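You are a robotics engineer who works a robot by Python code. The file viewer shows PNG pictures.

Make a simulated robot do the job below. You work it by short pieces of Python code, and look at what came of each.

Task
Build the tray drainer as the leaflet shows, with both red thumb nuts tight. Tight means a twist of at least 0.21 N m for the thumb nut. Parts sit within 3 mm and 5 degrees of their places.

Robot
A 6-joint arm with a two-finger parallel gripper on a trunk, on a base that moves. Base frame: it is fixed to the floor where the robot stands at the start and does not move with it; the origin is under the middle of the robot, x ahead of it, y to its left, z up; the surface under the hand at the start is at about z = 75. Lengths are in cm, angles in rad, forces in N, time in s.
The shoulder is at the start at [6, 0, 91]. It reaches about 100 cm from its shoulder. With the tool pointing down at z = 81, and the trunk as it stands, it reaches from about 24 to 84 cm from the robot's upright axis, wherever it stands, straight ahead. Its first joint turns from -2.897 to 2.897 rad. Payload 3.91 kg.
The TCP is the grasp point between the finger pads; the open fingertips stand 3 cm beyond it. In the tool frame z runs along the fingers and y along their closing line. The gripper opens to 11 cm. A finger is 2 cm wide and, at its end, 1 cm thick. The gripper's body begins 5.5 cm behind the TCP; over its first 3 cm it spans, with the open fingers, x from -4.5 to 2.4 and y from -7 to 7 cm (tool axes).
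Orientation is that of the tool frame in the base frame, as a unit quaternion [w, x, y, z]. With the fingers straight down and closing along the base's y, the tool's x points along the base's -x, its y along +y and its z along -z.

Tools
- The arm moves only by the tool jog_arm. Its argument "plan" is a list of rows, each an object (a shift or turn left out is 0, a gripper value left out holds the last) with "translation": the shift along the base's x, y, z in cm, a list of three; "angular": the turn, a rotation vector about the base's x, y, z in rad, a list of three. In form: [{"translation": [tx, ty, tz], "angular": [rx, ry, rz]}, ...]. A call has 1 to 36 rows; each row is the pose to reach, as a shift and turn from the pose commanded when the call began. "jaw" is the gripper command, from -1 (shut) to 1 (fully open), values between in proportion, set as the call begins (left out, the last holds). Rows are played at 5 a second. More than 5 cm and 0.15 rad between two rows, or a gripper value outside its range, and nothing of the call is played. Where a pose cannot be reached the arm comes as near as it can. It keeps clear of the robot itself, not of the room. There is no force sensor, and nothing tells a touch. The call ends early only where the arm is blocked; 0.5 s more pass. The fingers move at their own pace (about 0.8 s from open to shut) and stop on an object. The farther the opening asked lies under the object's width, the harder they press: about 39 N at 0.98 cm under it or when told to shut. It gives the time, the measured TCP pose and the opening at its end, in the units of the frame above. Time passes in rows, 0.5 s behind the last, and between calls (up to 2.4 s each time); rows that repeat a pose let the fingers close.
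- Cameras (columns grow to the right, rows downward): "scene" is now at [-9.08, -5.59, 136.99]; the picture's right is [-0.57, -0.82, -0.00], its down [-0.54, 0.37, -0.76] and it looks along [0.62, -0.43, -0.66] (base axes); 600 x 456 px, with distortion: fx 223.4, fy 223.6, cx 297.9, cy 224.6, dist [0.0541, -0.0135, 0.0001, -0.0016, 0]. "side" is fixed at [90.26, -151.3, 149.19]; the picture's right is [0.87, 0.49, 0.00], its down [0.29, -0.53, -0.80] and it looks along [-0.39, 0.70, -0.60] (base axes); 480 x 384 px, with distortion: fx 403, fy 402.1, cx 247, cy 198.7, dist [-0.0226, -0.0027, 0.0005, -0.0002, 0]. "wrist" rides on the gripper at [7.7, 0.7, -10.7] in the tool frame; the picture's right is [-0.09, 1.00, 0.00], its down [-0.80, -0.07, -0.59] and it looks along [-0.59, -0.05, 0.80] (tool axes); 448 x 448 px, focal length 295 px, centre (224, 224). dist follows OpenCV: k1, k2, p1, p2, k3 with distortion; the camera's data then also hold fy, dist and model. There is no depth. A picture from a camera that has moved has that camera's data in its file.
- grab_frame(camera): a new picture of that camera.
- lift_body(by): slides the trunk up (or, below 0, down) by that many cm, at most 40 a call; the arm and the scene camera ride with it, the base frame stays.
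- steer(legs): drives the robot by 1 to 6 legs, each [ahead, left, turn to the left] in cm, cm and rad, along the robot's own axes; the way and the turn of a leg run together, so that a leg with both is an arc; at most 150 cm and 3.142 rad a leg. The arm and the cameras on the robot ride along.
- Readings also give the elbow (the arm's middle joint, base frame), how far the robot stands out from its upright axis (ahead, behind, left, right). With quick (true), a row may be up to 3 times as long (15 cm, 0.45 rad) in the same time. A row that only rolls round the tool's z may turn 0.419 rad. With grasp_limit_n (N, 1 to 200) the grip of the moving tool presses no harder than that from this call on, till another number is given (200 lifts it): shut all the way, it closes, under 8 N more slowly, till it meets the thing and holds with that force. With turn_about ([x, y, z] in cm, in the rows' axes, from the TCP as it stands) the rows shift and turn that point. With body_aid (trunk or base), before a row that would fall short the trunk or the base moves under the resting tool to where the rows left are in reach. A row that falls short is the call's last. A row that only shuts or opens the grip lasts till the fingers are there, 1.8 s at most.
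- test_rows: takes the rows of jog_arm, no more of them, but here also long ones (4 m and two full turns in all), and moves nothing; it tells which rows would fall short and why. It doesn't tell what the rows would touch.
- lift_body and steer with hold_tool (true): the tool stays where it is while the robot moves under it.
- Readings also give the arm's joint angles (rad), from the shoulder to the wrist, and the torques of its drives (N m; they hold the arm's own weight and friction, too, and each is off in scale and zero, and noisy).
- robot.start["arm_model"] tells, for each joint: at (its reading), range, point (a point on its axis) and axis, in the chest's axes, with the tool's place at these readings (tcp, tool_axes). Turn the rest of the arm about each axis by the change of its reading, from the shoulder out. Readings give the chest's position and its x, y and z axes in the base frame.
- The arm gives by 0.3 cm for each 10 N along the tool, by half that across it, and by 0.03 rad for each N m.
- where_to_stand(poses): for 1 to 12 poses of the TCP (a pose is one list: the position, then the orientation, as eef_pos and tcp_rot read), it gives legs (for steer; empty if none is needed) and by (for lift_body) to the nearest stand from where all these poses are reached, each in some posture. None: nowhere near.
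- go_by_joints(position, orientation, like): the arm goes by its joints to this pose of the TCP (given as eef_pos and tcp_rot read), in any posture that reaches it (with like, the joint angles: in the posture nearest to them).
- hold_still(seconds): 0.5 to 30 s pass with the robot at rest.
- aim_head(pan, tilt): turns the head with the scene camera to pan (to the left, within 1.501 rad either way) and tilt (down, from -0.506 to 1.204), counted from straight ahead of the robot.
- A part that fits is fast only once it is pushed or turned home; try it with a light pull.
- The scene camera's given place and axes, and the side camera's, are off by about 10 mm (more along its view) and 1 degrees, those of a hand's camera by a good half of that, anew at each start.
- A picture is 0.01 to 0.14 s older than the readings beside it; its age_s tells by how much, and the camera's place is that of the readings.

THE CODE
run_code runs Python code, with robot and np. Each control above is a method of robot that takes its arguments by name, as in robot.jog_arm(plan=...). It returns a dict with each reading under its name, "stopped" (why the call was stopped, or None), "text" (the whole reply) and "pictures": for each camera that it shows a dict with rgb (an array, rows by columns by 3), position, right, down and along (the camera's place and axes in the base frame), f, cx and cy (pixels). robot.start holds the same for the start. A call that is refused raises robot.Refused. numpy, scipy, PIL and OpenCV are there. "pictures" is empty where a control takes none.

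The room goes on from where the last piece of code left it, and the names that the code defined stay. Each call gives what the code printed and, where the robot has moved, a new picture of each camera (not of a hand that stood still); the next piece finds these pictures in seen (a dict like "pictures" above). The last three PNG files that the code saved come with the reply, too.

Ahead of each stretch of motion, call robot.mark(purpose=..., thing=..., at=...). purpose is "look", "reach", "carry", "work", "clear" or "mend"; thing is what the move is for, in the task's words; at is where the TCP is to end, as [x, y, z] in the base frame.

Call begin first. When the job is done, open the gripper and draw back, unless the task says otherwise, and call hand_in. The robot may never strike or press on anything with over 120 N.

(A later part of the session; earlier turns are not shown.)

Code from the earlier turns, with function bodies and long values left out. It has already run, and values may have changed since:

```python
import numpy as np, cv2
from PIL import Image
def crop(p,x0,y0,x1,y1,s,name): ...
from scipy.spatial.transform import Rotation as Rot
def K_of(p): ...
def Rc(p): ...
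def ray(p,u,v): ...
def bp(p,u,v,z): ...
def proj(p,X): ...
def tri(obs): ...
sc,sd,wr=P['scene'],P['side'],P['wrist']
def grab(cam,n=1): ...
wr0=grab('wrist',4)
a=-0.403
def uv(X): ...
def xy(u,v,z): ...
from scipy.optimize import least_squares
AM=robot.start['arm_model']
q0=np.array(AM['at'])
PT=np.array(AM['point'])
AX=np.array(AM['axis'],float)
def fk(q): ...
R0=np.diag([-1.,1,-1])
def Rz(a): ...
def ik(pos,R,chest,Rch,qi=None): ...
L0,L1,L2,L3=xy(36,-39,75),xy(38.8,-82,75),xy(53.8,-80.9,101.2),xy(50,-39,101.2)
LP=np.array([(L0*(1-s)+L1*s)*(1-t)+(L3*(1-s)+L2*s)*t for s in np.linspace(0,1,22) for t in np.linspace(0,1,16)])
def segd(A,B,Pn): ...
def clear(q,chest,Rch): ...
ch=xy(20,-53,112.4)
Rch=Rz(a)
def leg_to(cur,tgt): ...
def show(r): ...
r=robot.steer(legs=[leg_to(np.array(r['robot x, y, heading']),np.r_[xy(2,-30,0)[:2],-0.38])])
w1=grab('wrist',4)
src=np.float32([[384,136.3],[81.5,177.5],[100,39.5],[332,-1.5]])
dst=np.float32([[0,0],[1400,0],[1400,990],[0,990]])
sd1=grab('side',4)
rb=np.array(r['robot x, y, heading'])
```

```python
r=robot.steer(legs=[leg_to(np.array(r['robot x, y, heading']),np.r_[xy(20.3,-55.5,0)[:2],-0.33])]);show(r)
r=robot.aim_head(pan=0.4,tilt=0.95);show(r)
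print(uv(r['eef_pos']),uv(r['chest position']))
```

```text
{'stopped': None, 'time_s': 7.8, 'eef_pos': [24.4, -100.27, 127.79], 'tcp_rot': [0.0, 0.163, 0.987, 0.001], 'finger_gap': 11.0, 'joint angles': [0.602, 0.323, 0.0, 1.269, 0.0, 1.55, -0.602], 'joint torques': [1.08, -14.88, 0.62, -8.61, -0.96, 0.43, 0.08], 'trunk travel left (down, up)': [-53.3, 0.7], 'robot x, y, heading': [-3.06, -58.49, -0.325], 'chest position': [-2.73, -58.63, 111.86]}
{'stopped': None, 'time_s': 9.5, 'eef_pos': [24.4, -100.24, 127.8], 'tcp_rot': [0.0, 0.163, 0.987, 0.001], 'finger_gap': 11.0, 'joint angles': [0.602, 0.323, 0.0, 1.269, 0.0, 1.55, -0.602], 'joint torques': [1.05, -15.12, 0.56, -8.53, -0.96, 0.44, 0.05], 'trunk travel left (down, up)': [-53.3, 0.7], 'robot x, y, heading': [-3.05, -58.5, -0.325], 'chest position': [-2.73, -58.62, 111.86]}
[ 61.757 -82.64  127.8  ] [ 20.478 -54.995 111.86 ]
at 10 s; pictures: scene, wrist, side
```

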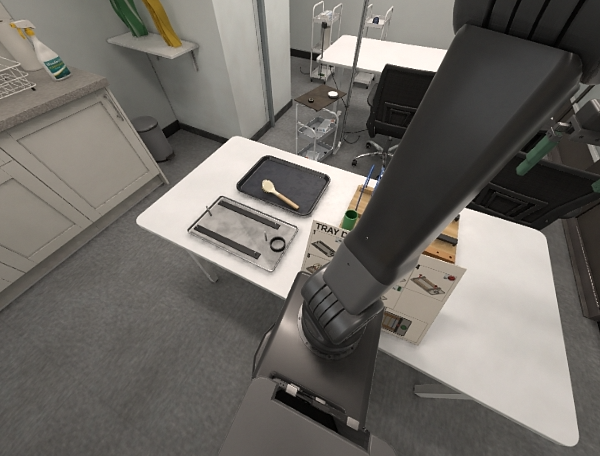

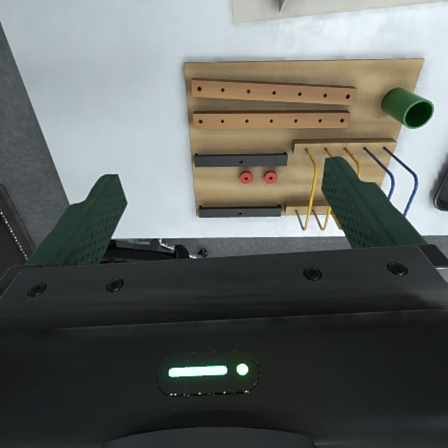

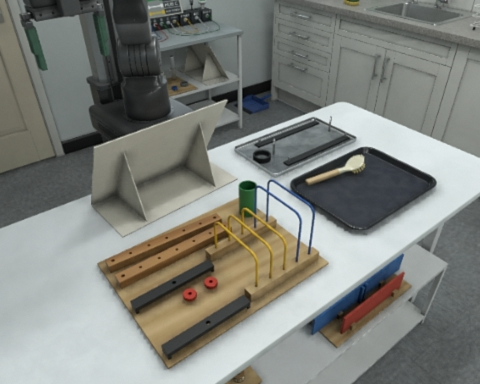

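```python
def q2R(q): return Rot.from_quat(np.roll(np.array(q,float),-1)).as_matrix()
LOG={}
def snap(name,r,n=4):
    p=grab('wrist',n);p['tcp']=np.array(r['eef_pos'],float);p['R']=q2R(r['tcp_rot']);p['r']={k:v for k,v in r.items() if k not in('pictures','text')}
    if 'CP' in globals(): p['cp']=CP.copy();p['cR']=CR.copy()
    LOG[name]=p;return p
w=snap('stand',r)
print(w['position'],Rc(w), w['R'].T@(w['position']-w['tcp']), w['R'].T@Rc(w))
def gcrop(p,x0,y0,x1,y1,s,name,pts=None,step=10,gain=1.0,gamma=1.0):
    rgb=p['rgb'] if isinstance(p,dict) else p
    im=np.array(Image.fromarray(rgb).crop((x0,y0,x1,y1)).resize((int((x1-x0)*s),int((y1-y0)*s)),Image.BICUBIC))
    im=np.clip(255*(im*gain/255.)**gamma,0,255).astype(np.uint8)
    for x in range(-(-x0//step)*step,x1,step):
        X=int((x+.5-x0)*s);cv2.line(im,(X,0),(X,8),(255,0,255),1);cv2.putText(im,str(x),(X-12,20),0,.38,(255,0,255),1)
    for y in range(-(-y0//step)*step,y1,step):
        Y=int((y+.5-y0)*s);cv2.line(im,(0,Y),(8,Y),(255,0,255),1);cv2.putText(im,str(y),(10,Y+4),0,.38,(255,0,255),1)
    if pts is not None:
        for x,y in pts:
            X,Y=int(round((x+.5-x0)*s-.5)),int(round((y+.5-y0)*s-.5));cv2.drawMarker(im,(X,Y),(0,255,255),cv2.MARKER_CROSS,7,1)
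    Image.fromarray(im).save(name)
def blob(p,u,v,rad=4,dark=True):
    g=p['rgb'].astype(float)@[.5,.4,.1]
    for it in range(4):
        x0,y0=int(round(u)),int(round(v));R_=int(rad+2);ys,xs=np.mgrid[y0-R_:y0+R_+1,x0-R_:x0+R_+1]
        ok=(ys>=0)&(xs>=0)&(ys<g.shape[0])&(xs<g.shape[1]);ys,xs=ys[ok],xs[ok]
        d=np.hypot(xs-u,ys-v);val=g[ys,xs]*(1 if dark else -1)
        bg=np.median(val[(d>rad-.5)&(d<rad+1.5)]);lo=val[d<rad].min()
        wt=np.clip((bg-val)/(bg-lo+1e-6),0,1);wt=np.clip((wt-.2)/.5,0,1)*(d<=rad)
        u,v=(wt*xs).sum()/wt.sum(),(wt*ys).sum()/wt.sum()
    return np.array([u,v])
gcrop(w,175,50,440,240,5,'a.png')
hA=[blob(w,u,v,3) for u,v in [(199,89),(223,90),(248.5,91.5),(274,93),(300,94),(325,95.5),(348,97)]]
hB=[blob(w,u,v,3) for u,v in [(199,121),(222,121),(246,121),(271,121),(295,121),(319,121),(341,121)]]
for h in (hA,hB):
    X=np.array([uv(bp(w,*x,77.5)) for x in h]);print(np.c_[h,X],np.linalg.norm(np.diff(X,axis=0),axis=1))
```

```text
[ 17.38 -97.17 138.66] [[ 0.406  0.735  0.543]
 [ 0.914 -0.329 -0.239]
 [ 0.003  0.593 -0.805]] [  7.638   0.671 -10.856] [[-0.091 -0.802 -0.591]
 [ 0.996 -0.074 -0.053]
 [-0.001 -0.593  0.805]]
[[198.828  88.422  66.692 -87.427  77.5  ]
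 [222.222  89.599  66.974 -82.936  77.5  ]
 [248.088  91.017  67.31  -77.944  77.5  ]
 [273.736  92.373  67.635 -72.966  77.5  ]
 [299.304  93.675  67.952 -67.978  77.5  ]
 [324.715  95.056  68.285 -62.991  77.5  ]
 [347.401  96.251  68.577 -58.516  77.5  ]] [4.5   5.003 4.988 4.998 4.998 4.485]
[[200.188 121.163  72.91  -87.56   77.5  ]
 [222.011 120.91   72.932 -83.093  77.5  ]
 [246.392 120.714  72.974 -78.105  77.5  ]
 [270.902 120.575  73.028 -73.092  77.5  ]
 [295.226 120.399  73.074 -68.118  77.5  ]
 [319.709 120.237  73.123 -63.111  77.5  ]
 [341.595 120.143  73.178 -58.635  77.5  ]] [4.467 4.988 5.014 4.974 5.007 4.477]
at 10 s; pictures: a.png
```

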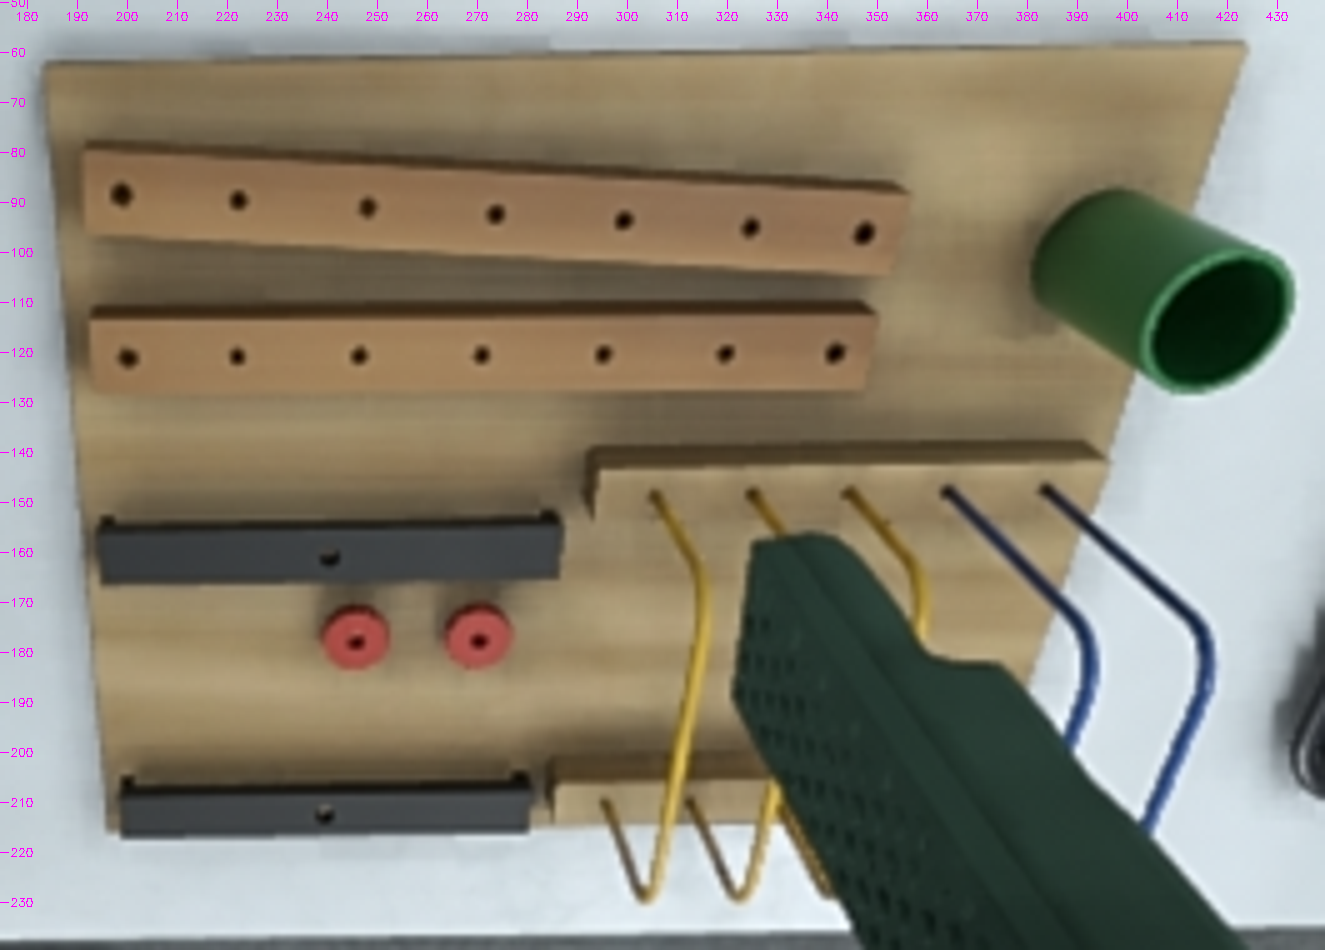

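```python
def yaw_of(R): return np.arctan2(-R[1,0],-R[0,0])
CP=np.array(r['eef_pos'],float);CY=yaw_of(q2R(r['tcp_rot']));CR=Rz(CY)@R0
def jaw_of(g): return float(np.clip(-1+2*g/11,-1,1))
def make_rows(wps,vmax=21,acc=45,blend=6,wmax=0.68,vend=None):
    # wps: list of (pos3,yaw[,speed limit on the way to it]); starts at the commanded pose
    Wp=[np.r_[CP,CY]]+[np.r_[w[0],w[1]] for w in wps];vl=[w[2] if len(w)>2 else vmax for w in wps]
    S=np.array([1,1,1,vmax/wmax]);
    def nrm(d): return max(np.linalg.norm(d[:3]),abs(d[3])*S[3])
    pts=[Wp[0]];lim=[vl[0]];cur=Wp[0]
    for i in range(1,len(Wp)):
        if i<len(Wp)-1:
            d0=Wp[i]-Wp[i-1];d1=Wp[i+1]-Wp[i];b=blend[i-1] if np.ndim(blend) else blend
            A=Wp[i]-d0*min(.5 if i>1 else .8,b/nrm(d0));B=Wp[i]+d1*min(.5 if i<len(Wp)-2 else .8,b/nrm(d1))
        else: A=Wp[i];B=None
        for t in np.linspace(0,1,80)[1:]: pts.append(cur+(A-cur)*t);lim.append(vl[i-1])
        if B is not None:
            for t in np.linspace(0,1,60)[1:]: pts.append((1-t)**2*A+2*t*(1-t)*Wp[i]+t*t*B);lim.append(vl[i-1]*(1-t)+vl[i]*t)
            cur=B
    pts=np.array(pts);lim=np.array(lim,float);ds=np.array([nrm(d) for d in np.diff(pts,axis=0)])
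    keep=np.r_[True,ds>1e-7];pts=pts[keep];lim=lim[keep];ds=ds[keep[1:]]
    T=np.diff(pts[:,:3],axis=0)/ds[:,None];kap=np.linalg.norm(np.diff(T,axis=0),axis=1)/((ds[1:]+ds[:-1])/2)
    lim[1:-1]=np.minimum(lim[1:-1],np.maximum(np.sqrt(acc*1.3/(kap+1e-9)),3))
    v=lim.copy();v[0]=v[-1]=0
    for i in range(1,len(v)): v[i]=min(v[i],np.sqrt(v[i-1]**2+2*acc*ds[i-1]))
    for i in range(len(v)-2,-1,-1): v[i]=min(v[i],np.sqrt(v[i+1]**2+2*acc*.7*ds[i]))
    t=np.r_[0,np.cumsum(2*ds/(v[1:]+v[:-1]))];n=max(1,int(np.ceil(t[-1]/.2)))
    ts=np.arange(1,n+1)*t[-1]/n
    return np.stack([np.interp(ts,t,pts[:,k]) for k in range(4)],1)
HIST=[]
def play(rows,gap=None,**kw):
    global CP,CY,CR,r
    assert len(rows)<=36,len(rows)
    plan=[dict(translation=[float(x) for x in w[:3]-CP],angular=[0.,0.,float(w[3]-CY)]) for w in rows]
    if gap is not None: kw['jaw']=jaw_of(gap)
    r=robot.jog_arm(plan=plan,**kw)
    CP=rows[-1][:3].copy();CY=float(rows[-1][3]);CR=Rz(CY)@R0
    Rm=q2R(r['tcp_rot']);e=np.array(r['eef_pos'])-CP;er=Rot.from_matrix(Rm@CR.T).as_rotvec()
    HIST.append(dict(cp=CP.copy(),cy=CY,r={k:v for k,v in r.items() if k not in('pictures',)}))
    print('t',r['time_s'],'rows',len(rows),'stop',r['stopped'],'uvz',uv(r['eef_pos']),'err',uv(e),'rot',er,'gap',r['finger_gap'],'\n   q',r['joint angles'],'tq',r['joint torques'],'chest z',r['chest position'][2])
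    return r
def go(wps,gap=None,kw={},**k): return play(make_rows(wps,**k),gap,**kw)
def mark(p,t,at): robot.mark(purpose=p,thing=t,at=[float(x) for x in at])
LOG['stand']['cp']=CP.copy();LOG['stand']['cR']=CR.copy()
psA=a+np.arctan2(28.91,1.885)
mark('reach','wooden rail',xy(67.6,-73,79))
go([(xy(67.6,-73,100),psA-.15),(xy(67.6,-73,89),psA)],gap=4.5)
print(r['text'])
w=snap('hovA',r);gcrop(w,0,0,448,300,3,'a.png',step=20)
```

```text
t 13.7 rows 15 stop None uvz [ 67.554 -72.983  89.17 ] err [-0.046  0.017  0.17 ] rot [ 0.003  0.002 -0.006] gap 4.57 
   q [0.351, 0.881, 0.0, 1.71, 0.002, 0.553, -1.777] tq [0.63, -21.58, 0.61, -3.34, -0.55, 0.44, 0.1] chest z 111.91
time_s: 13.7
eef_pos: [33.52, -93.63, 89.17]
tcp_rot: [0.0, -0.521, 0.853, 0.002]
finger_gap: 4.57
joint angles: [0.351, 0.881, 0.0, 1.71, 0.002, 0.553, -1.777]
joint torques: [0.63, -21.58, 0.61, -3.34, -0.55, 0.44, 0.1]
elbow: [26.34, -79.31, 143.02]
joints allow a turn about the tool's z of: [4.712, -1.222]
trunk travel left (down, up): [-53.3, 0.7]
robot x, y, heading: [-3.05, -58.5, -0.325]
stands out: [53.7, 28.0, 28.0, 31.7]
chest position: [-2.67, -58.53, 111.91]
chest axes: [[0.9464, -0.323, -0.0012], [0.323, 0.9464, 0.0007], [0.0009, -0.001, 1.0]]
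head pan, tilt: [0.4, 0.948]
at 14 s; pictures: scene, wrist, side, a.png
```

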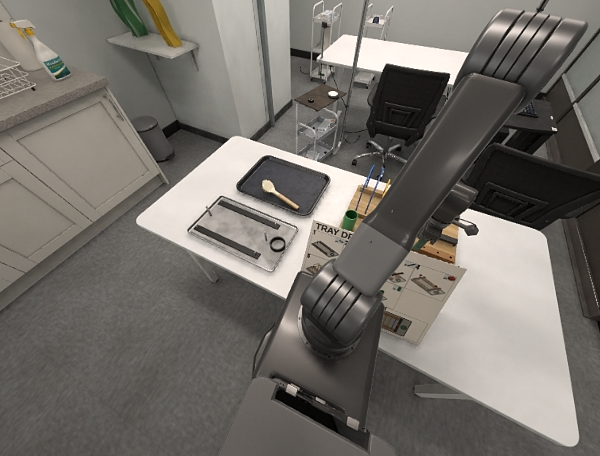

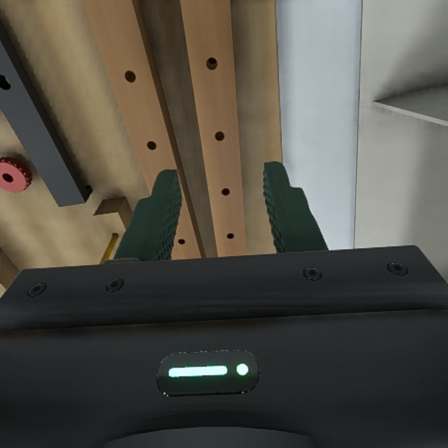

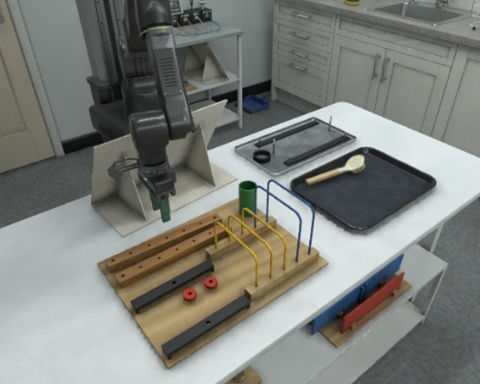

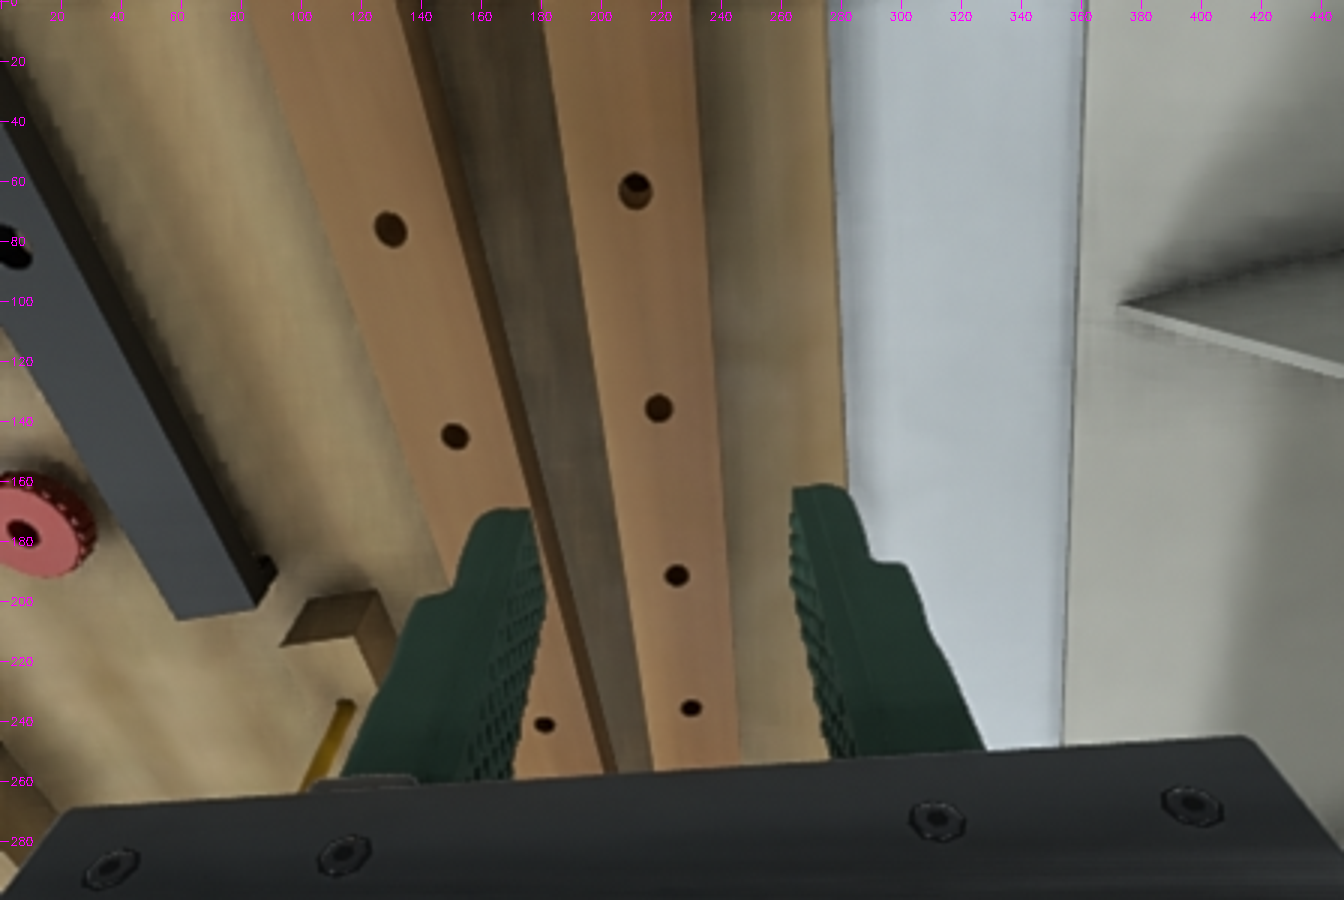

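```python
from scipy.ndimage import map_coordinates, gaussian_filter
def samp(g,uvp): return map_coordinates(g,[uvp[...,1],uvp[...,0]],order=1,mode='nearest')
def gray(p,wt=(.5,.4,.1)): return p['rgb'].astype(float)@np.array(wt)
def ell(p,u,v,rad,sign=1,wt=(.5,.4,.1),rng=(.45,1.6)):
    g=gaussian_filter(gray(p,wt),.4);c=np.array([u,v],float)
    for it in range(3):
        th=np.linspace(0,2*np.pi,48,endpoint=False);rs=np.arange(rad*rng[0],rad*rng[1]+.6,.1)
        D=np.stack([np.cos(th),np.sin(th)],1);pr=samp(g,c+D[:,None]*rs[None,:,None])
        gr=sign*np.gradient(cv2.GaussianBlur(pr,(0,0),sigmaX=4,sigmaY=.01),axis=1)
        k=gr.argmax(1);E=c+D*rs[k][:,None]
        def f(x):
            d=E-x[:2];A=np.array([[x[2],x[4]],[x[4],x[3]]]);n=np.linalg.norm(d@A,axis=1);return (n-1)*rad
        s=least_squares(f,[c[0],c[1],1/rad,1/rad,0],loss='soft_l1',f_scale=.2);c=s.x[:2]
    return c,1/np.linalg.eigvalsh(np.array([[s.x[2],s.x[4]],[s.x[4],s.x[3]]]))
OBS=[]  # (view, point name, u, v)
w=LOG['hovA']
for n,u,v,rd in [('A2',211.5,63,5.5),('A3',219,135.5,4.5),('A4',225,191,3.8),('A5',230,235.5,3.2),('B2',130,76,5.5),('B3',151,145,4.5),('B5',181,241,3.2)]:
    c,ax=ell(w,u,v,rd);print(n,c,ax);OBS.append(('hovA',n,*c))
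for i in range(7):
    OBS.append(('stand','A%d'%i,*hA[i]));OBS.append(('stand','B%d'%i,*hB[i]))
def tile(items,name):
    ims=[]
    for it in items:
        gcrop(*it[:6],'_t.png',**(it[6] if len(it)>6 else {}));ims.append(np.array(Image.open('_t.png')))
    import os;os.remove('_t.png')
    H=max(i.shape[0] for i in ims);Image.fromarray(np.hstack([np.pad(i,((0,H-i.shape[0]),(0,4),(0,0))) for i in ims])).save(name)
o=dict(step=5,gamma=.6)
tile([(LOG['stand'],90,160,135,215,14,o),(LOG['stand'],315,145,360,200,14,o)],'a.png')
tile([(w,145,155,190,210,14,o),(w,255,150,300,205,14,o)],'b.png')
```

```text
A2 [211.31   63.415] [6.119 5.557]
A3 [219.134 135.737] [4.661 4.586]
A4 [225.252 191.398] [3.966 3.525]
A5 [229.947 235.605] [3.429 2.734]
B2 [129.791  76.095] [6.259 5.002]
B3 [151.191 145.061] [4.832 4.095]
B5 [181.03  241.128] [3.443 2.547]
at 14 s; pictures: a.png, b.png
```

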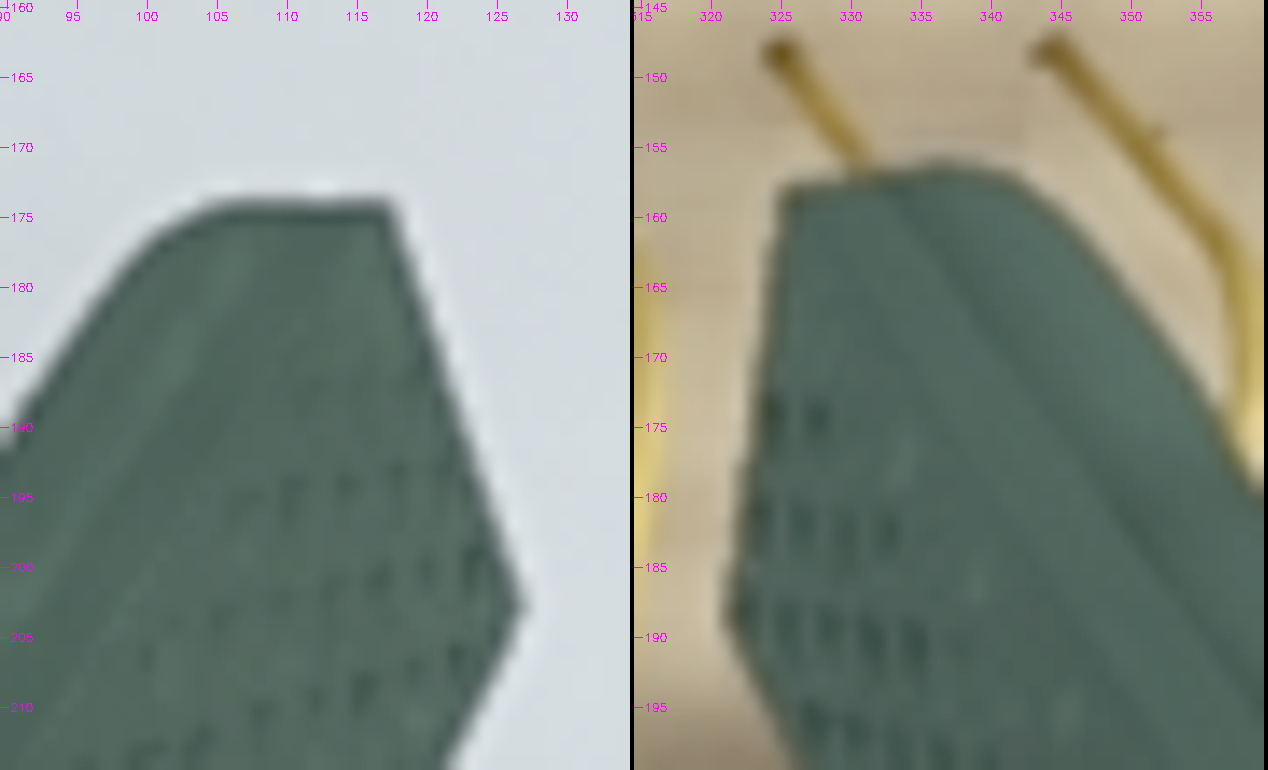

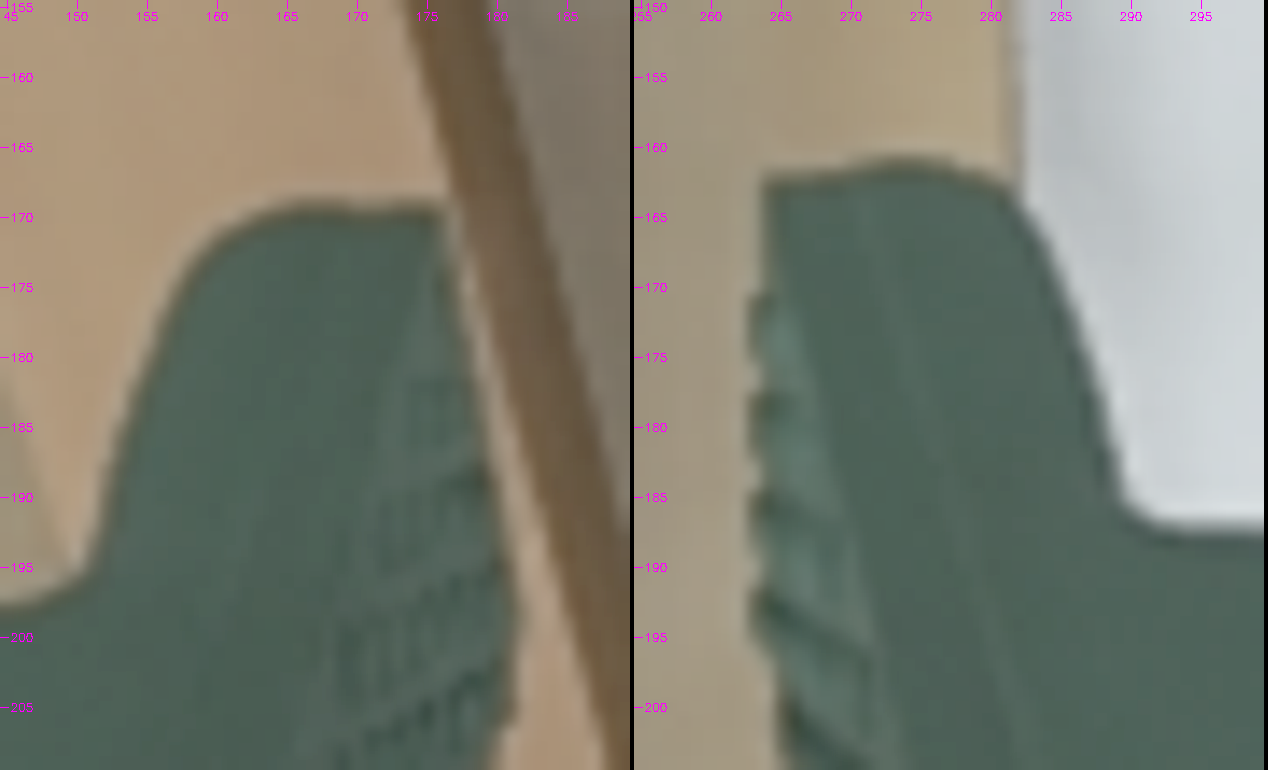

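```python
Tc0=np.mean([LOG[k]['R'].T@(LOG[k]['position']-LOG[k]['tcp']) for k in LOG],0)
Rc0=Rot.from_matrix([LOG[k]['R'].T@Rc(LOG[k]) for k in LOG]).mean().as_matrix()
for k in LOG: print(LOG[k]['R'].T@(LOG[k]['position']-LOG[k]['tcp']))
FING=[(11.0,1,-1,117.4,173.7),(11.0,-1,-1,127.2,203),(11.0,1,1,324.8,157.6),(11.0,-1,1,320.8,188.5),
      (4.57,1,-1,176.3,168.8),(4.57,-1,-1,181.6,198.7),(4.57,1,1,263.6,161.9),(4.57,-1,1,262.8,193.2)]
HS=np.array([-14.5,-10,-5,0,5,10,14.5])
def rv(x): return Rot.from_rotvec(x).as_matrix()
def pin(c,f=295.3): return np.stack([f*c[...,0]/c[...,2]+223.5,f*c[...,1]/c[...,2]+223.5],-1)
# generic bundle adjustment: PAR name->(init,sigma); PTS name->function(params)->point (base frame); 'T:' points are in the tool frame
PAR=dict(ct=(Tc0,np.ones(3)*.6),cr=(np.zeros(3),np.ones(3)*.012),f=(np.array([295.3]),np.array([.5])),fg=(np.array([1.,0,3]),np.array([.15,.1,.05])),
  A=(np.array([67.6,-73,77.5,1.506]),np.array([5,5,5,1.])),B=(np.array([73,-73,1.56]),np.array([5,5,1.])))
PTS={}
for i in range(7):
    PTS['A%d'%i]=lambda x,i=i: xy(x['A'][0]+HS[i]*np.cos(x['A'][3]),x['A'][1]+HS[i]*np.sin(x['A'][3]),x['A'][2])
    PTS['B%d'%i]=lambda x,i=i: xy(x['B'][0]+HS[i]*np.cos(x['B'][2]),x['B'][1]+HS[i]*np.sin(x['B'][2]),x['A'][2])
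SIGP=np.array([.06,.06,.06,.0015,.0015,.0015]);EST={};EXTRA=[]
def vpose(k,x):
    p=LOG[k];d=x.get('v:'+k,np.zeros(6));return p['tcp']+d[:3],rv(d[3:])@p['R']
def cam(k,x=None):
    x=x or EST;t,R=vpose(k,x);Rr=R@Rc0@rv(x['cr'])
    return dict(position=t+R@x['ct'],right=Rr[:,0],down=Rr[:,1],along=Rr[:,2],f=x['f'][0],cx=223.5,cy=223.5,rgb=LOG[k]['rgb'])
def tcam(x=None):
    x=x or EST;Rr=Rc0@rv(x['cr']);return dict(position=x['ct'],right=Rr[:,0],down=Rr[:,1],along=Rr[:,2],f=x['f'][0],cx=223.5,cy=223.5)
def BA(verbose=True):
    global EST,COV,IDX
    par=dict(PAR)
    for k in sorted(set(o[0] for o in OBS)): par['v:'+k]=(np.zeros(6),SIGP*LOG[k].get('loose',1))
    keys=list(par);IDX={};n=0
    for k in keys: IDX[k]=slice(n,n+len(par[k][0]));n+=len(par[k][0])
    x0=np.concatenate([par[k][0] for k in keys]);sg=np.concatenate([par[k][1] for k in keys])
    xi=np.concatenate([EST[k] if k in EST and len(EST[k])==len(par[k][0]) else par[k][0] for k in keys])
    def res(xv,det=False):
        x={k:xv[IDX[k]] for k in keys};Rk=Rc0@rv(x['cr']);out=[];vp={k[2:]:vpose(k[2:],x) for k in keys if k.startswith('v:')};pc={}
        for o in OBS:
            if o[1] not in pc: pc[o[1]]=PTS[o[1]](x)
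            X=pc[o[1]]
            if not o[1].startswith('T:'): t,R=vp[o[0]];X=R.T@(X-t)
            out.append((pin(Rk.T@(X-x['ct']),x['f'][0])-o[2:4])/(o[4] if len(o)>4 else .3))
        for g,sx,sy,u,v in FING:
            X=np.array([sx*x['fg'][0],sy*(g/2+x['fg'][1]),x['fg'][2]]);out.append((pin(Rk.T@(X-x['ct']),x['f'][0])-(u,v))/.5)
        if det: return out
        return np.concatenate(out+[np.atleast_1d(e(x)) for e in EXTRA]+[(xv-x0)/sg])
    s=least_squares(res,xi,x_scale=np.minimum(sg,1),loss='soft_l1',f_scale=2.5);EST={k:s.x[IDX[k]] for k in keys};COV=np.linalg.inv(s.jac.T@s.jac);sdv=np.sqrt(np.diag(COV))
    d=res(s.x,True)
    if verbose:
        print('cost',round(2*s.cost,1),'n',2*len(d))
        for k in keys:
            if verbose is True or any(k.startswith(v) for v in verbose): print(k,np.array2string(EST[k],precision=4 if k=='cr' or k[:2]=='v:' else 3),'+-',sdv[IDX[k]])
        for o,e in zip(OBS+FING,d):
            if np.abs(e).max()>2.5: print('  big',o[:2],e)
BA()
```

```text
[  7.638   0.671 -10.856]
[  7.558   0.856 -10.723]
cost 7.2 n 58
ct [  7.79    0.773 -11.425] +- [0.065 0.05  0.098]
cr [-0.0037  0.0051 -0.0047] +- [0.002 0.003 0.002]
f [295.247] +- [0.463]
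fg [0.942 0.035 3.004] +- [0.012 0.025 0.05 ]
A [ 67.743 -72.63   78.179   1.513] +- [0.064 0.074 0.125 0.003]
B [ 73.158 -72.725   1.567] +- [0.064 0.078 0.003]
v:hovA [-0.0028  0.0075 -0.0114 -0.0001  0.0001  0.0002] +- [0.058 0.058 0.055 0.001 0.001 0.001]
v:stand [ 0.0027 -0.0076  0.0113 -0.0001 -0.0002 -0.0003] +- [0.058 0.058 0.055 0.001 0.001 0.001]
at 14 s; pictures: none, as the robot has not moved
```

```python
def edge(p,A,B,n=20,half=4,wt=(.5,.4,.1),sign=0):
    # subpixel edge points across the image segment A-B
    g=gaussian_filter(gray(p,wt),.5);A=np.array(A,float);B=np.array(B,float);d=(B-A)/np.linalg.norm(B-A);nn=np.array([-d[1],d[0]]);rs=np.arange(-half,half+.01,.1);out=[]
    for t in np.linspace(0,1,n):
        c=A+(B-A)*t;pr=np.mean([samp(g,c+k*d+rs[:,None]*nn) for k in(-1,0,1)],0);gr=np.gradient(gaussian_filter(pr,4))
        gr=np.abs(gr) if sign==0 else gr*sign
        out.append(c+rs[gr.argmax()]*nn)
    return np.array(out)
def loc(X,par): 
    d=uv(X)[:2]-par[:2];th=par[-1];return np.array([d@[np.cos(th),np.sin(th)],d@[-np.sin(th),np.cos(th)]])
c=cam('hovA');zt=EST['A'][2]
for nm,A_,B_,pa in [('A left',(181,5),(216,250),'A'),('A right',(230,5),(246,245),'A'),('B top right',(133,5),(174,165),'B'),('B left',(86,5),(147,190),'B')]:
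    E=edge(c,A_,B_,8,3);print(nm,np.array([loc(bp(c,*e,zt),EST[pa]) for e in E]).T)
E=edge(c,(143,5),(204,250),8,2.5)
for z in (75.5,75.8,76.1): print(z,np.array([loc(bp(c,*e,z),EST['B']) for e in E]).T[1])
cs=cam('stand')
for nm,o in dict(nut1=[(cs,245.7,177.8),(c,7.5,177.5)],barc=[(cs,286.7,164.7),(c,58.5,206)],barc2=[(cs,287.2,154),(c,85,202)],yhole=[(cs,305.3,148.3),(c,115,235)],blk=[(cs,294.5,143.3),(c,118,211.5)],blkb=[(cs,292.3,139.3),(c,125,196)]).items():
    X,e=tri(o);print(nm,uv(X),np.round(e,2))
gcrop(c,0,40,140,270,5,'a.png',gamma=.7)
```

```text
A left [[-8.317 -6.491 -4.431 -2.088  0.601  3.718  7.376 11.727]
 [-1.494 -1.5   -1.506 -1.513 -1.489 -1.487 -1.504 -1.513]]
A right [[-8.03  -6.242 -4.229 -1.947  0.664  3.681  7.203 11.37 ]
 [ 1.49   1.487  1.504  1.48   1.46   1.496  1.483  1.438]]
B top right [[-8.749 -7.577 -6.312 -4.941 -3.45  -1.823 -0.041  1.92 ]
 [ 1.503  1.502  1.5    1.513  1.504  1.503  1.501  1.5  ]]
B left [[-9.168 -7.802 -6.313 -4.679 -2.877 -0.873  1.368  3.865]
 [-1.435 -1.49  -1.486 -1.475 -1.463 -1.483 -1.538 -1.491]]
75.5 [1.687 1.661 1.45  1.437 1.432 1.425 1.417 1.431]
75.8 [1.749 1.723 1.515 1.502 1.497 1.49  1.482 1.496]
76.1 [1.811 1.785 1.58  1.567 1.562 1.555 1.547 1.561]
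nut1 [ 79.772 -76.724  87.285] [2.06 2.06]
barc [ 83.208 -68.317  77.94 ] [0.11 0.11]
barc2 [ 80.48  -68.547  78.25 ] [0.06 0.06]
yhole [ 78.975 -64.907  78.759] [0.03 0.03]
blk [ 77.871 -67.315  78.552] [0.01 0.01]
blkb [ 78.074 -67.196  75.64 ] [0.03 0.03]
at 14 s; pictures: a.png
```

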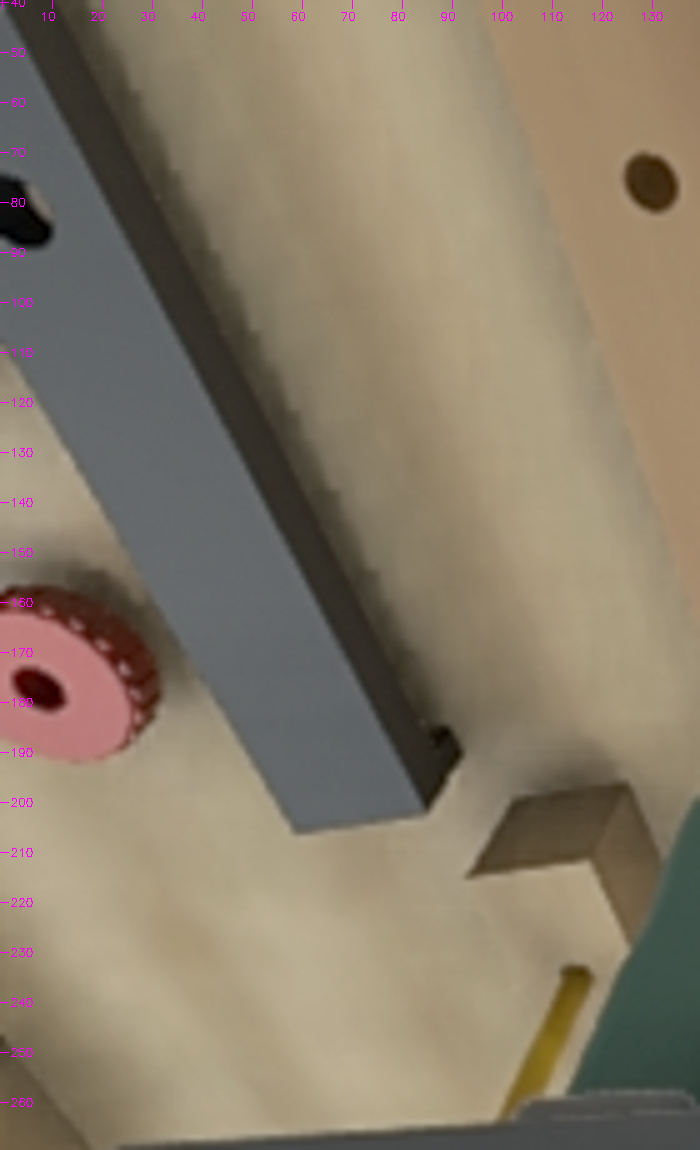

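```python
go([(xy(67.75,-72.63,79.5),a+1.516)],vmax=14)
w=snap('grA',r);c=cam('grA');gcrop(w,100,0,350,270,4,'a.png',pts=proj(c,[PTS[k](EST) for k in['A2','A3','A4','B2','B3']]))
print(proj(c,[PTS[k](EST) for k in['A2','A3','A4','B2','B3']]))
```

```text
t 15.5 rows 6 stop None uvz [ 67.806 -72.68   79.65 ] err [ 0.056 -0.05   0.15 ] rot [ 0.002  0.004 -0.005] gap 4.57 
   q [0.344, 1.107, 0.0, 1.658, 0.003, 0.38, -1.787] tq [0.43, -23.96, 0.53, -1.82, -0.3, 0.42, 0.14] chest z 111.91
[[211.181  92.051]
 [221.968 196.47 ]
 [229.194 266.421]
 [ 77.889 110.248]
 [119.153 207.978]]
at 16 s; pictures: scene, wrist, side, a.png
```

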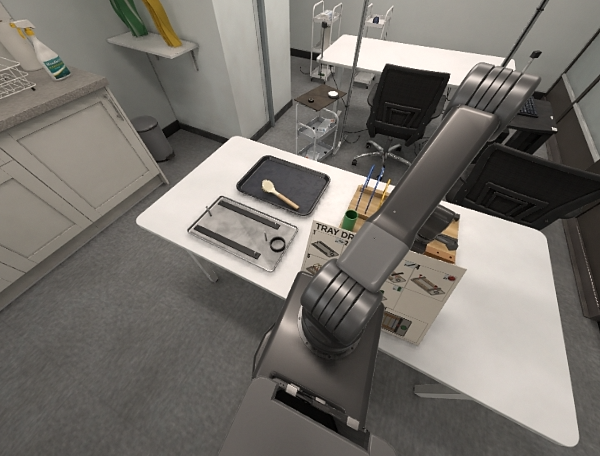

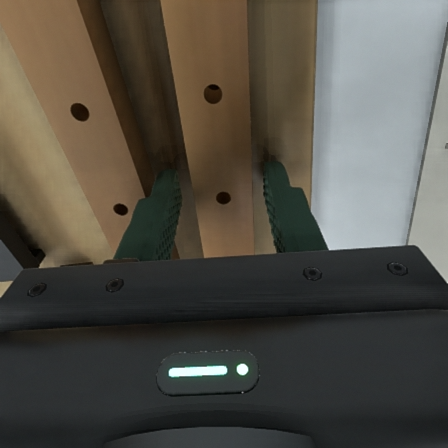

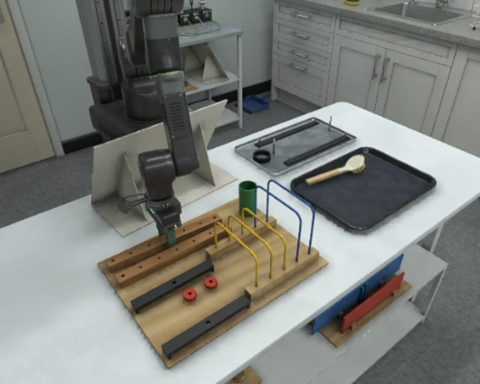

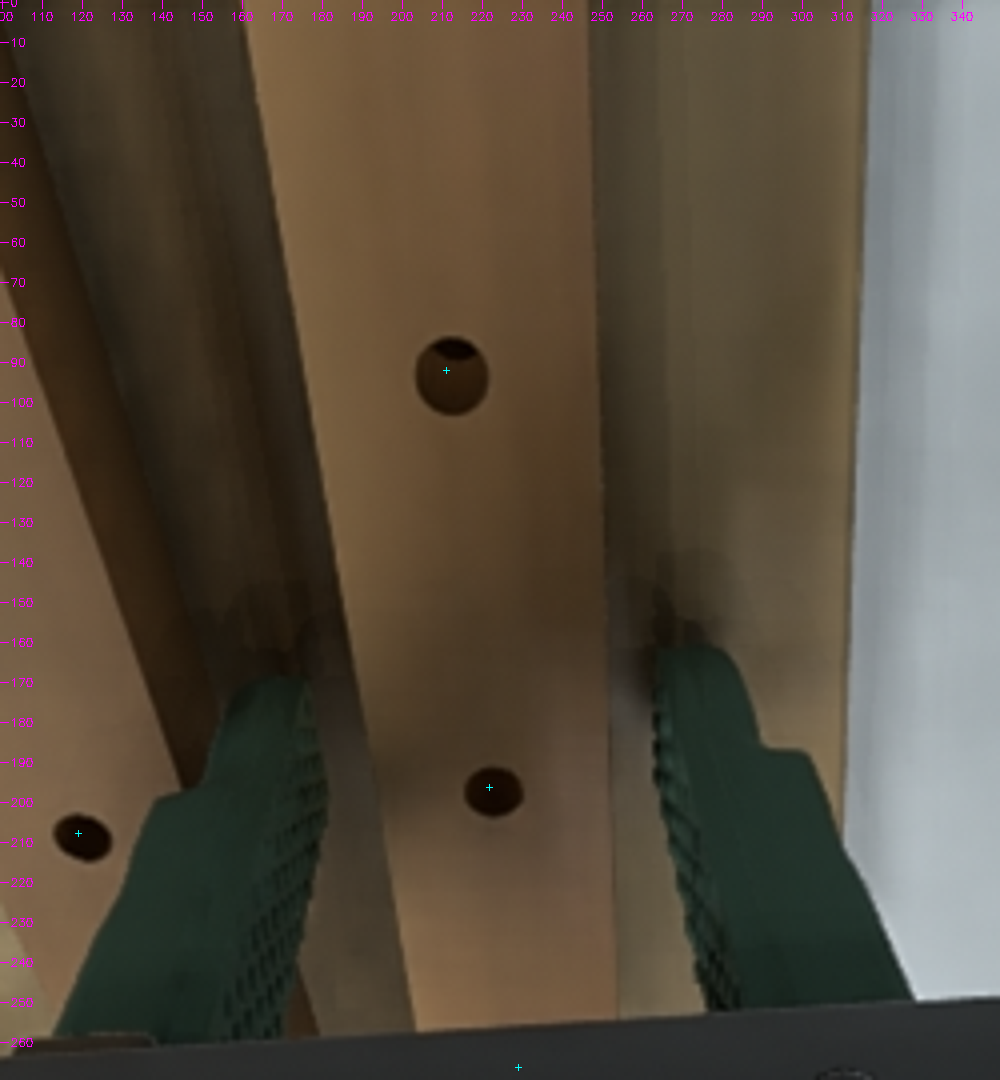

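```python
def addobs(view,name,rad=None,uvp=None,sig=.3,**k):
    c=cam(view);X=PTS[name](EST)
    if name.startswith('T:'): c=dict(tcam(),rgb=c['rgb'])
    p=proj(c,X)[0] if uvp is None else np.array(uvp,float);rp=rad*c['f']/((X-c['position'])@c['along'])
    e,ax=ell(c,p[0],p[1],rp,**k);OBS.append((view,name,e[0],e[1],sig));print(view,name,e,'pred',proj(c,X)[0],'ax',ax/rp*rad);return e
for n in ['A2','A3','B2','B3']: addobs('grA',n,.33)
BA(['c','A','B'])
def hold(n=1): return np.tile(np.r_[CP,CY],(n,1))
mark('carry','wooden rail',xy(42,-5,79.5))
play(hold(1),gap=0)
w=snap('clA',r)
go([(xy(66.5,-72.6,98),a+1.53),(xy(64,-35,100),a+np.pi/2),(xy(59,-14,100),a+np.pi/2)],blend=[9,12])
w=snap('t1',r);gcrop(w,0,0,448,280,3,'a.png',step=20)
```

```text
grA A2 [212.489  93.657] pred [211.181  92.051] ax [0.403 0.375]
grA A3 [222.952 197.558] pred [221.968 196.47 ] ax [0.377 0.313]
grA B2 [ 79.405 111.65 ] pred [ 77.889 110.248] ax [0.442 0.328]
grA B3 [120.312 209.015] pred [119.153 207.978] ax [0.392 0.285]
cost 8.0 n 66
ct [  7.794   0.757 -11.43 ] +- [0.062 0.046 0.097]
cr [-0.0037  0.006  -0.0046] +- [0.002 0.003 0.002]
A [ 67.723 -72.596  78.19    1.513] +- [0.045 0.062 0.112 0.003]
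B [ 73.136 -72.691   1.567] +- [0.046 0.065 0.003]
t 16.8 rows 1 stop None uvz [ 67.753 -72.659  79.52 ] err [ 0.003 -0.029  0.02 ] rot [-0.003  0.005 -0.   ] gap 2.95 
   q [0.342, 1.108, 0.0, 1.663, -0.012, 0.372, -1.773] tq [0.66, -23.96, 0.54, -1.75, -0.07, 0.34, -0.08] chest z 111.91
t 22.0 rows 21 stop None uvz [ 58.897 -13.971 100.1  ] err [-0.103  0.029  0.1  ] rot [-0.003  0.005 -0.007] gap 2.95 
   q [-0.942, 0.756, 0.0, 1.468, 0.003, 0.922, -0.55] tq [1.2, -23.25, 0.56, -6.24, -0.8, 0.37, 0.03] chest z 111.74
at 22 s; pictures: scene, wrist, side, a.png
```

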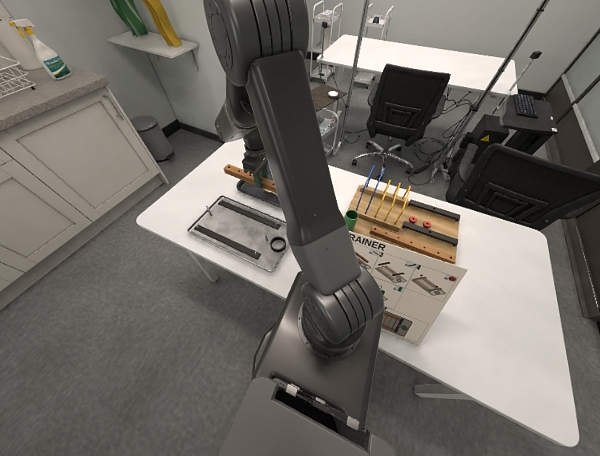

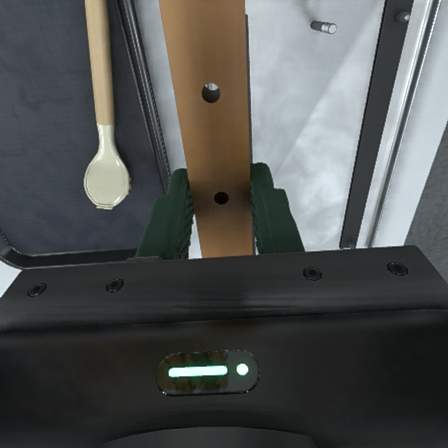

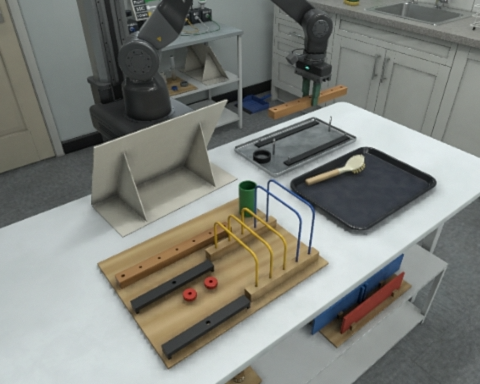

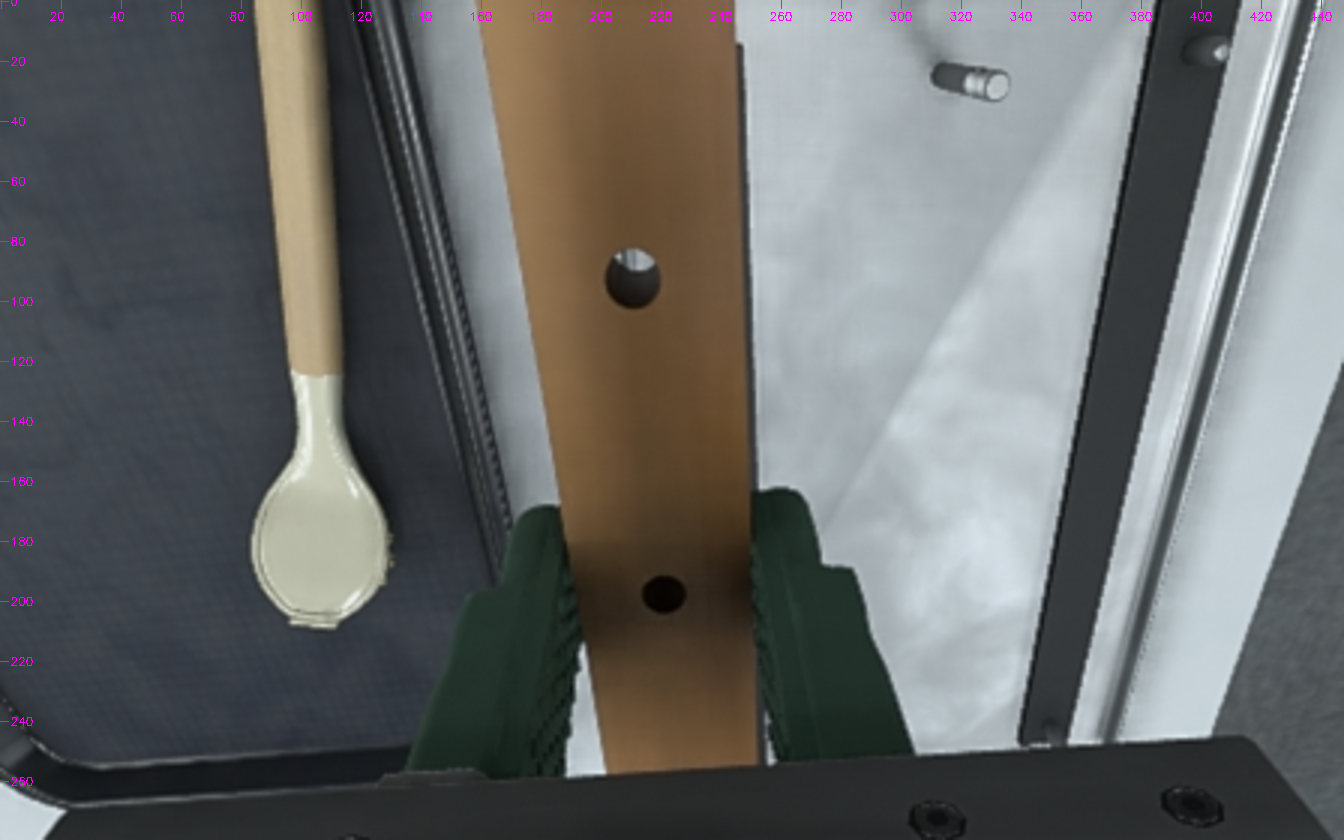

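```python
w=LOG['t1'];o=dict(step=5,gamma=.7)
tile([(w,385,0,420,35,12,o),(w,303,10,343,45,12,o),(w,333,228,363,255,12,o)],'a.png')
wr0['tcp']=np.array(robot.start['eef_pos']);wr0['R']=q2R(robot.start['tcp_rot']);wr0['loose']=np.array([10,10,1,1,1,5]);LOG['start']=wr0
tile([(wr0,145,112,175,142,12,o),(wr0,390,68,422,98,12,o),(wr0,155,58,183,88,12,o)],'b.png')
tile([(wr0,355,128,392,160,12,o),(wr0,95,15,162,88,7,o)],'c.png')
```

```text
at 22 s; pictures: a.png, b.png, c.png
```

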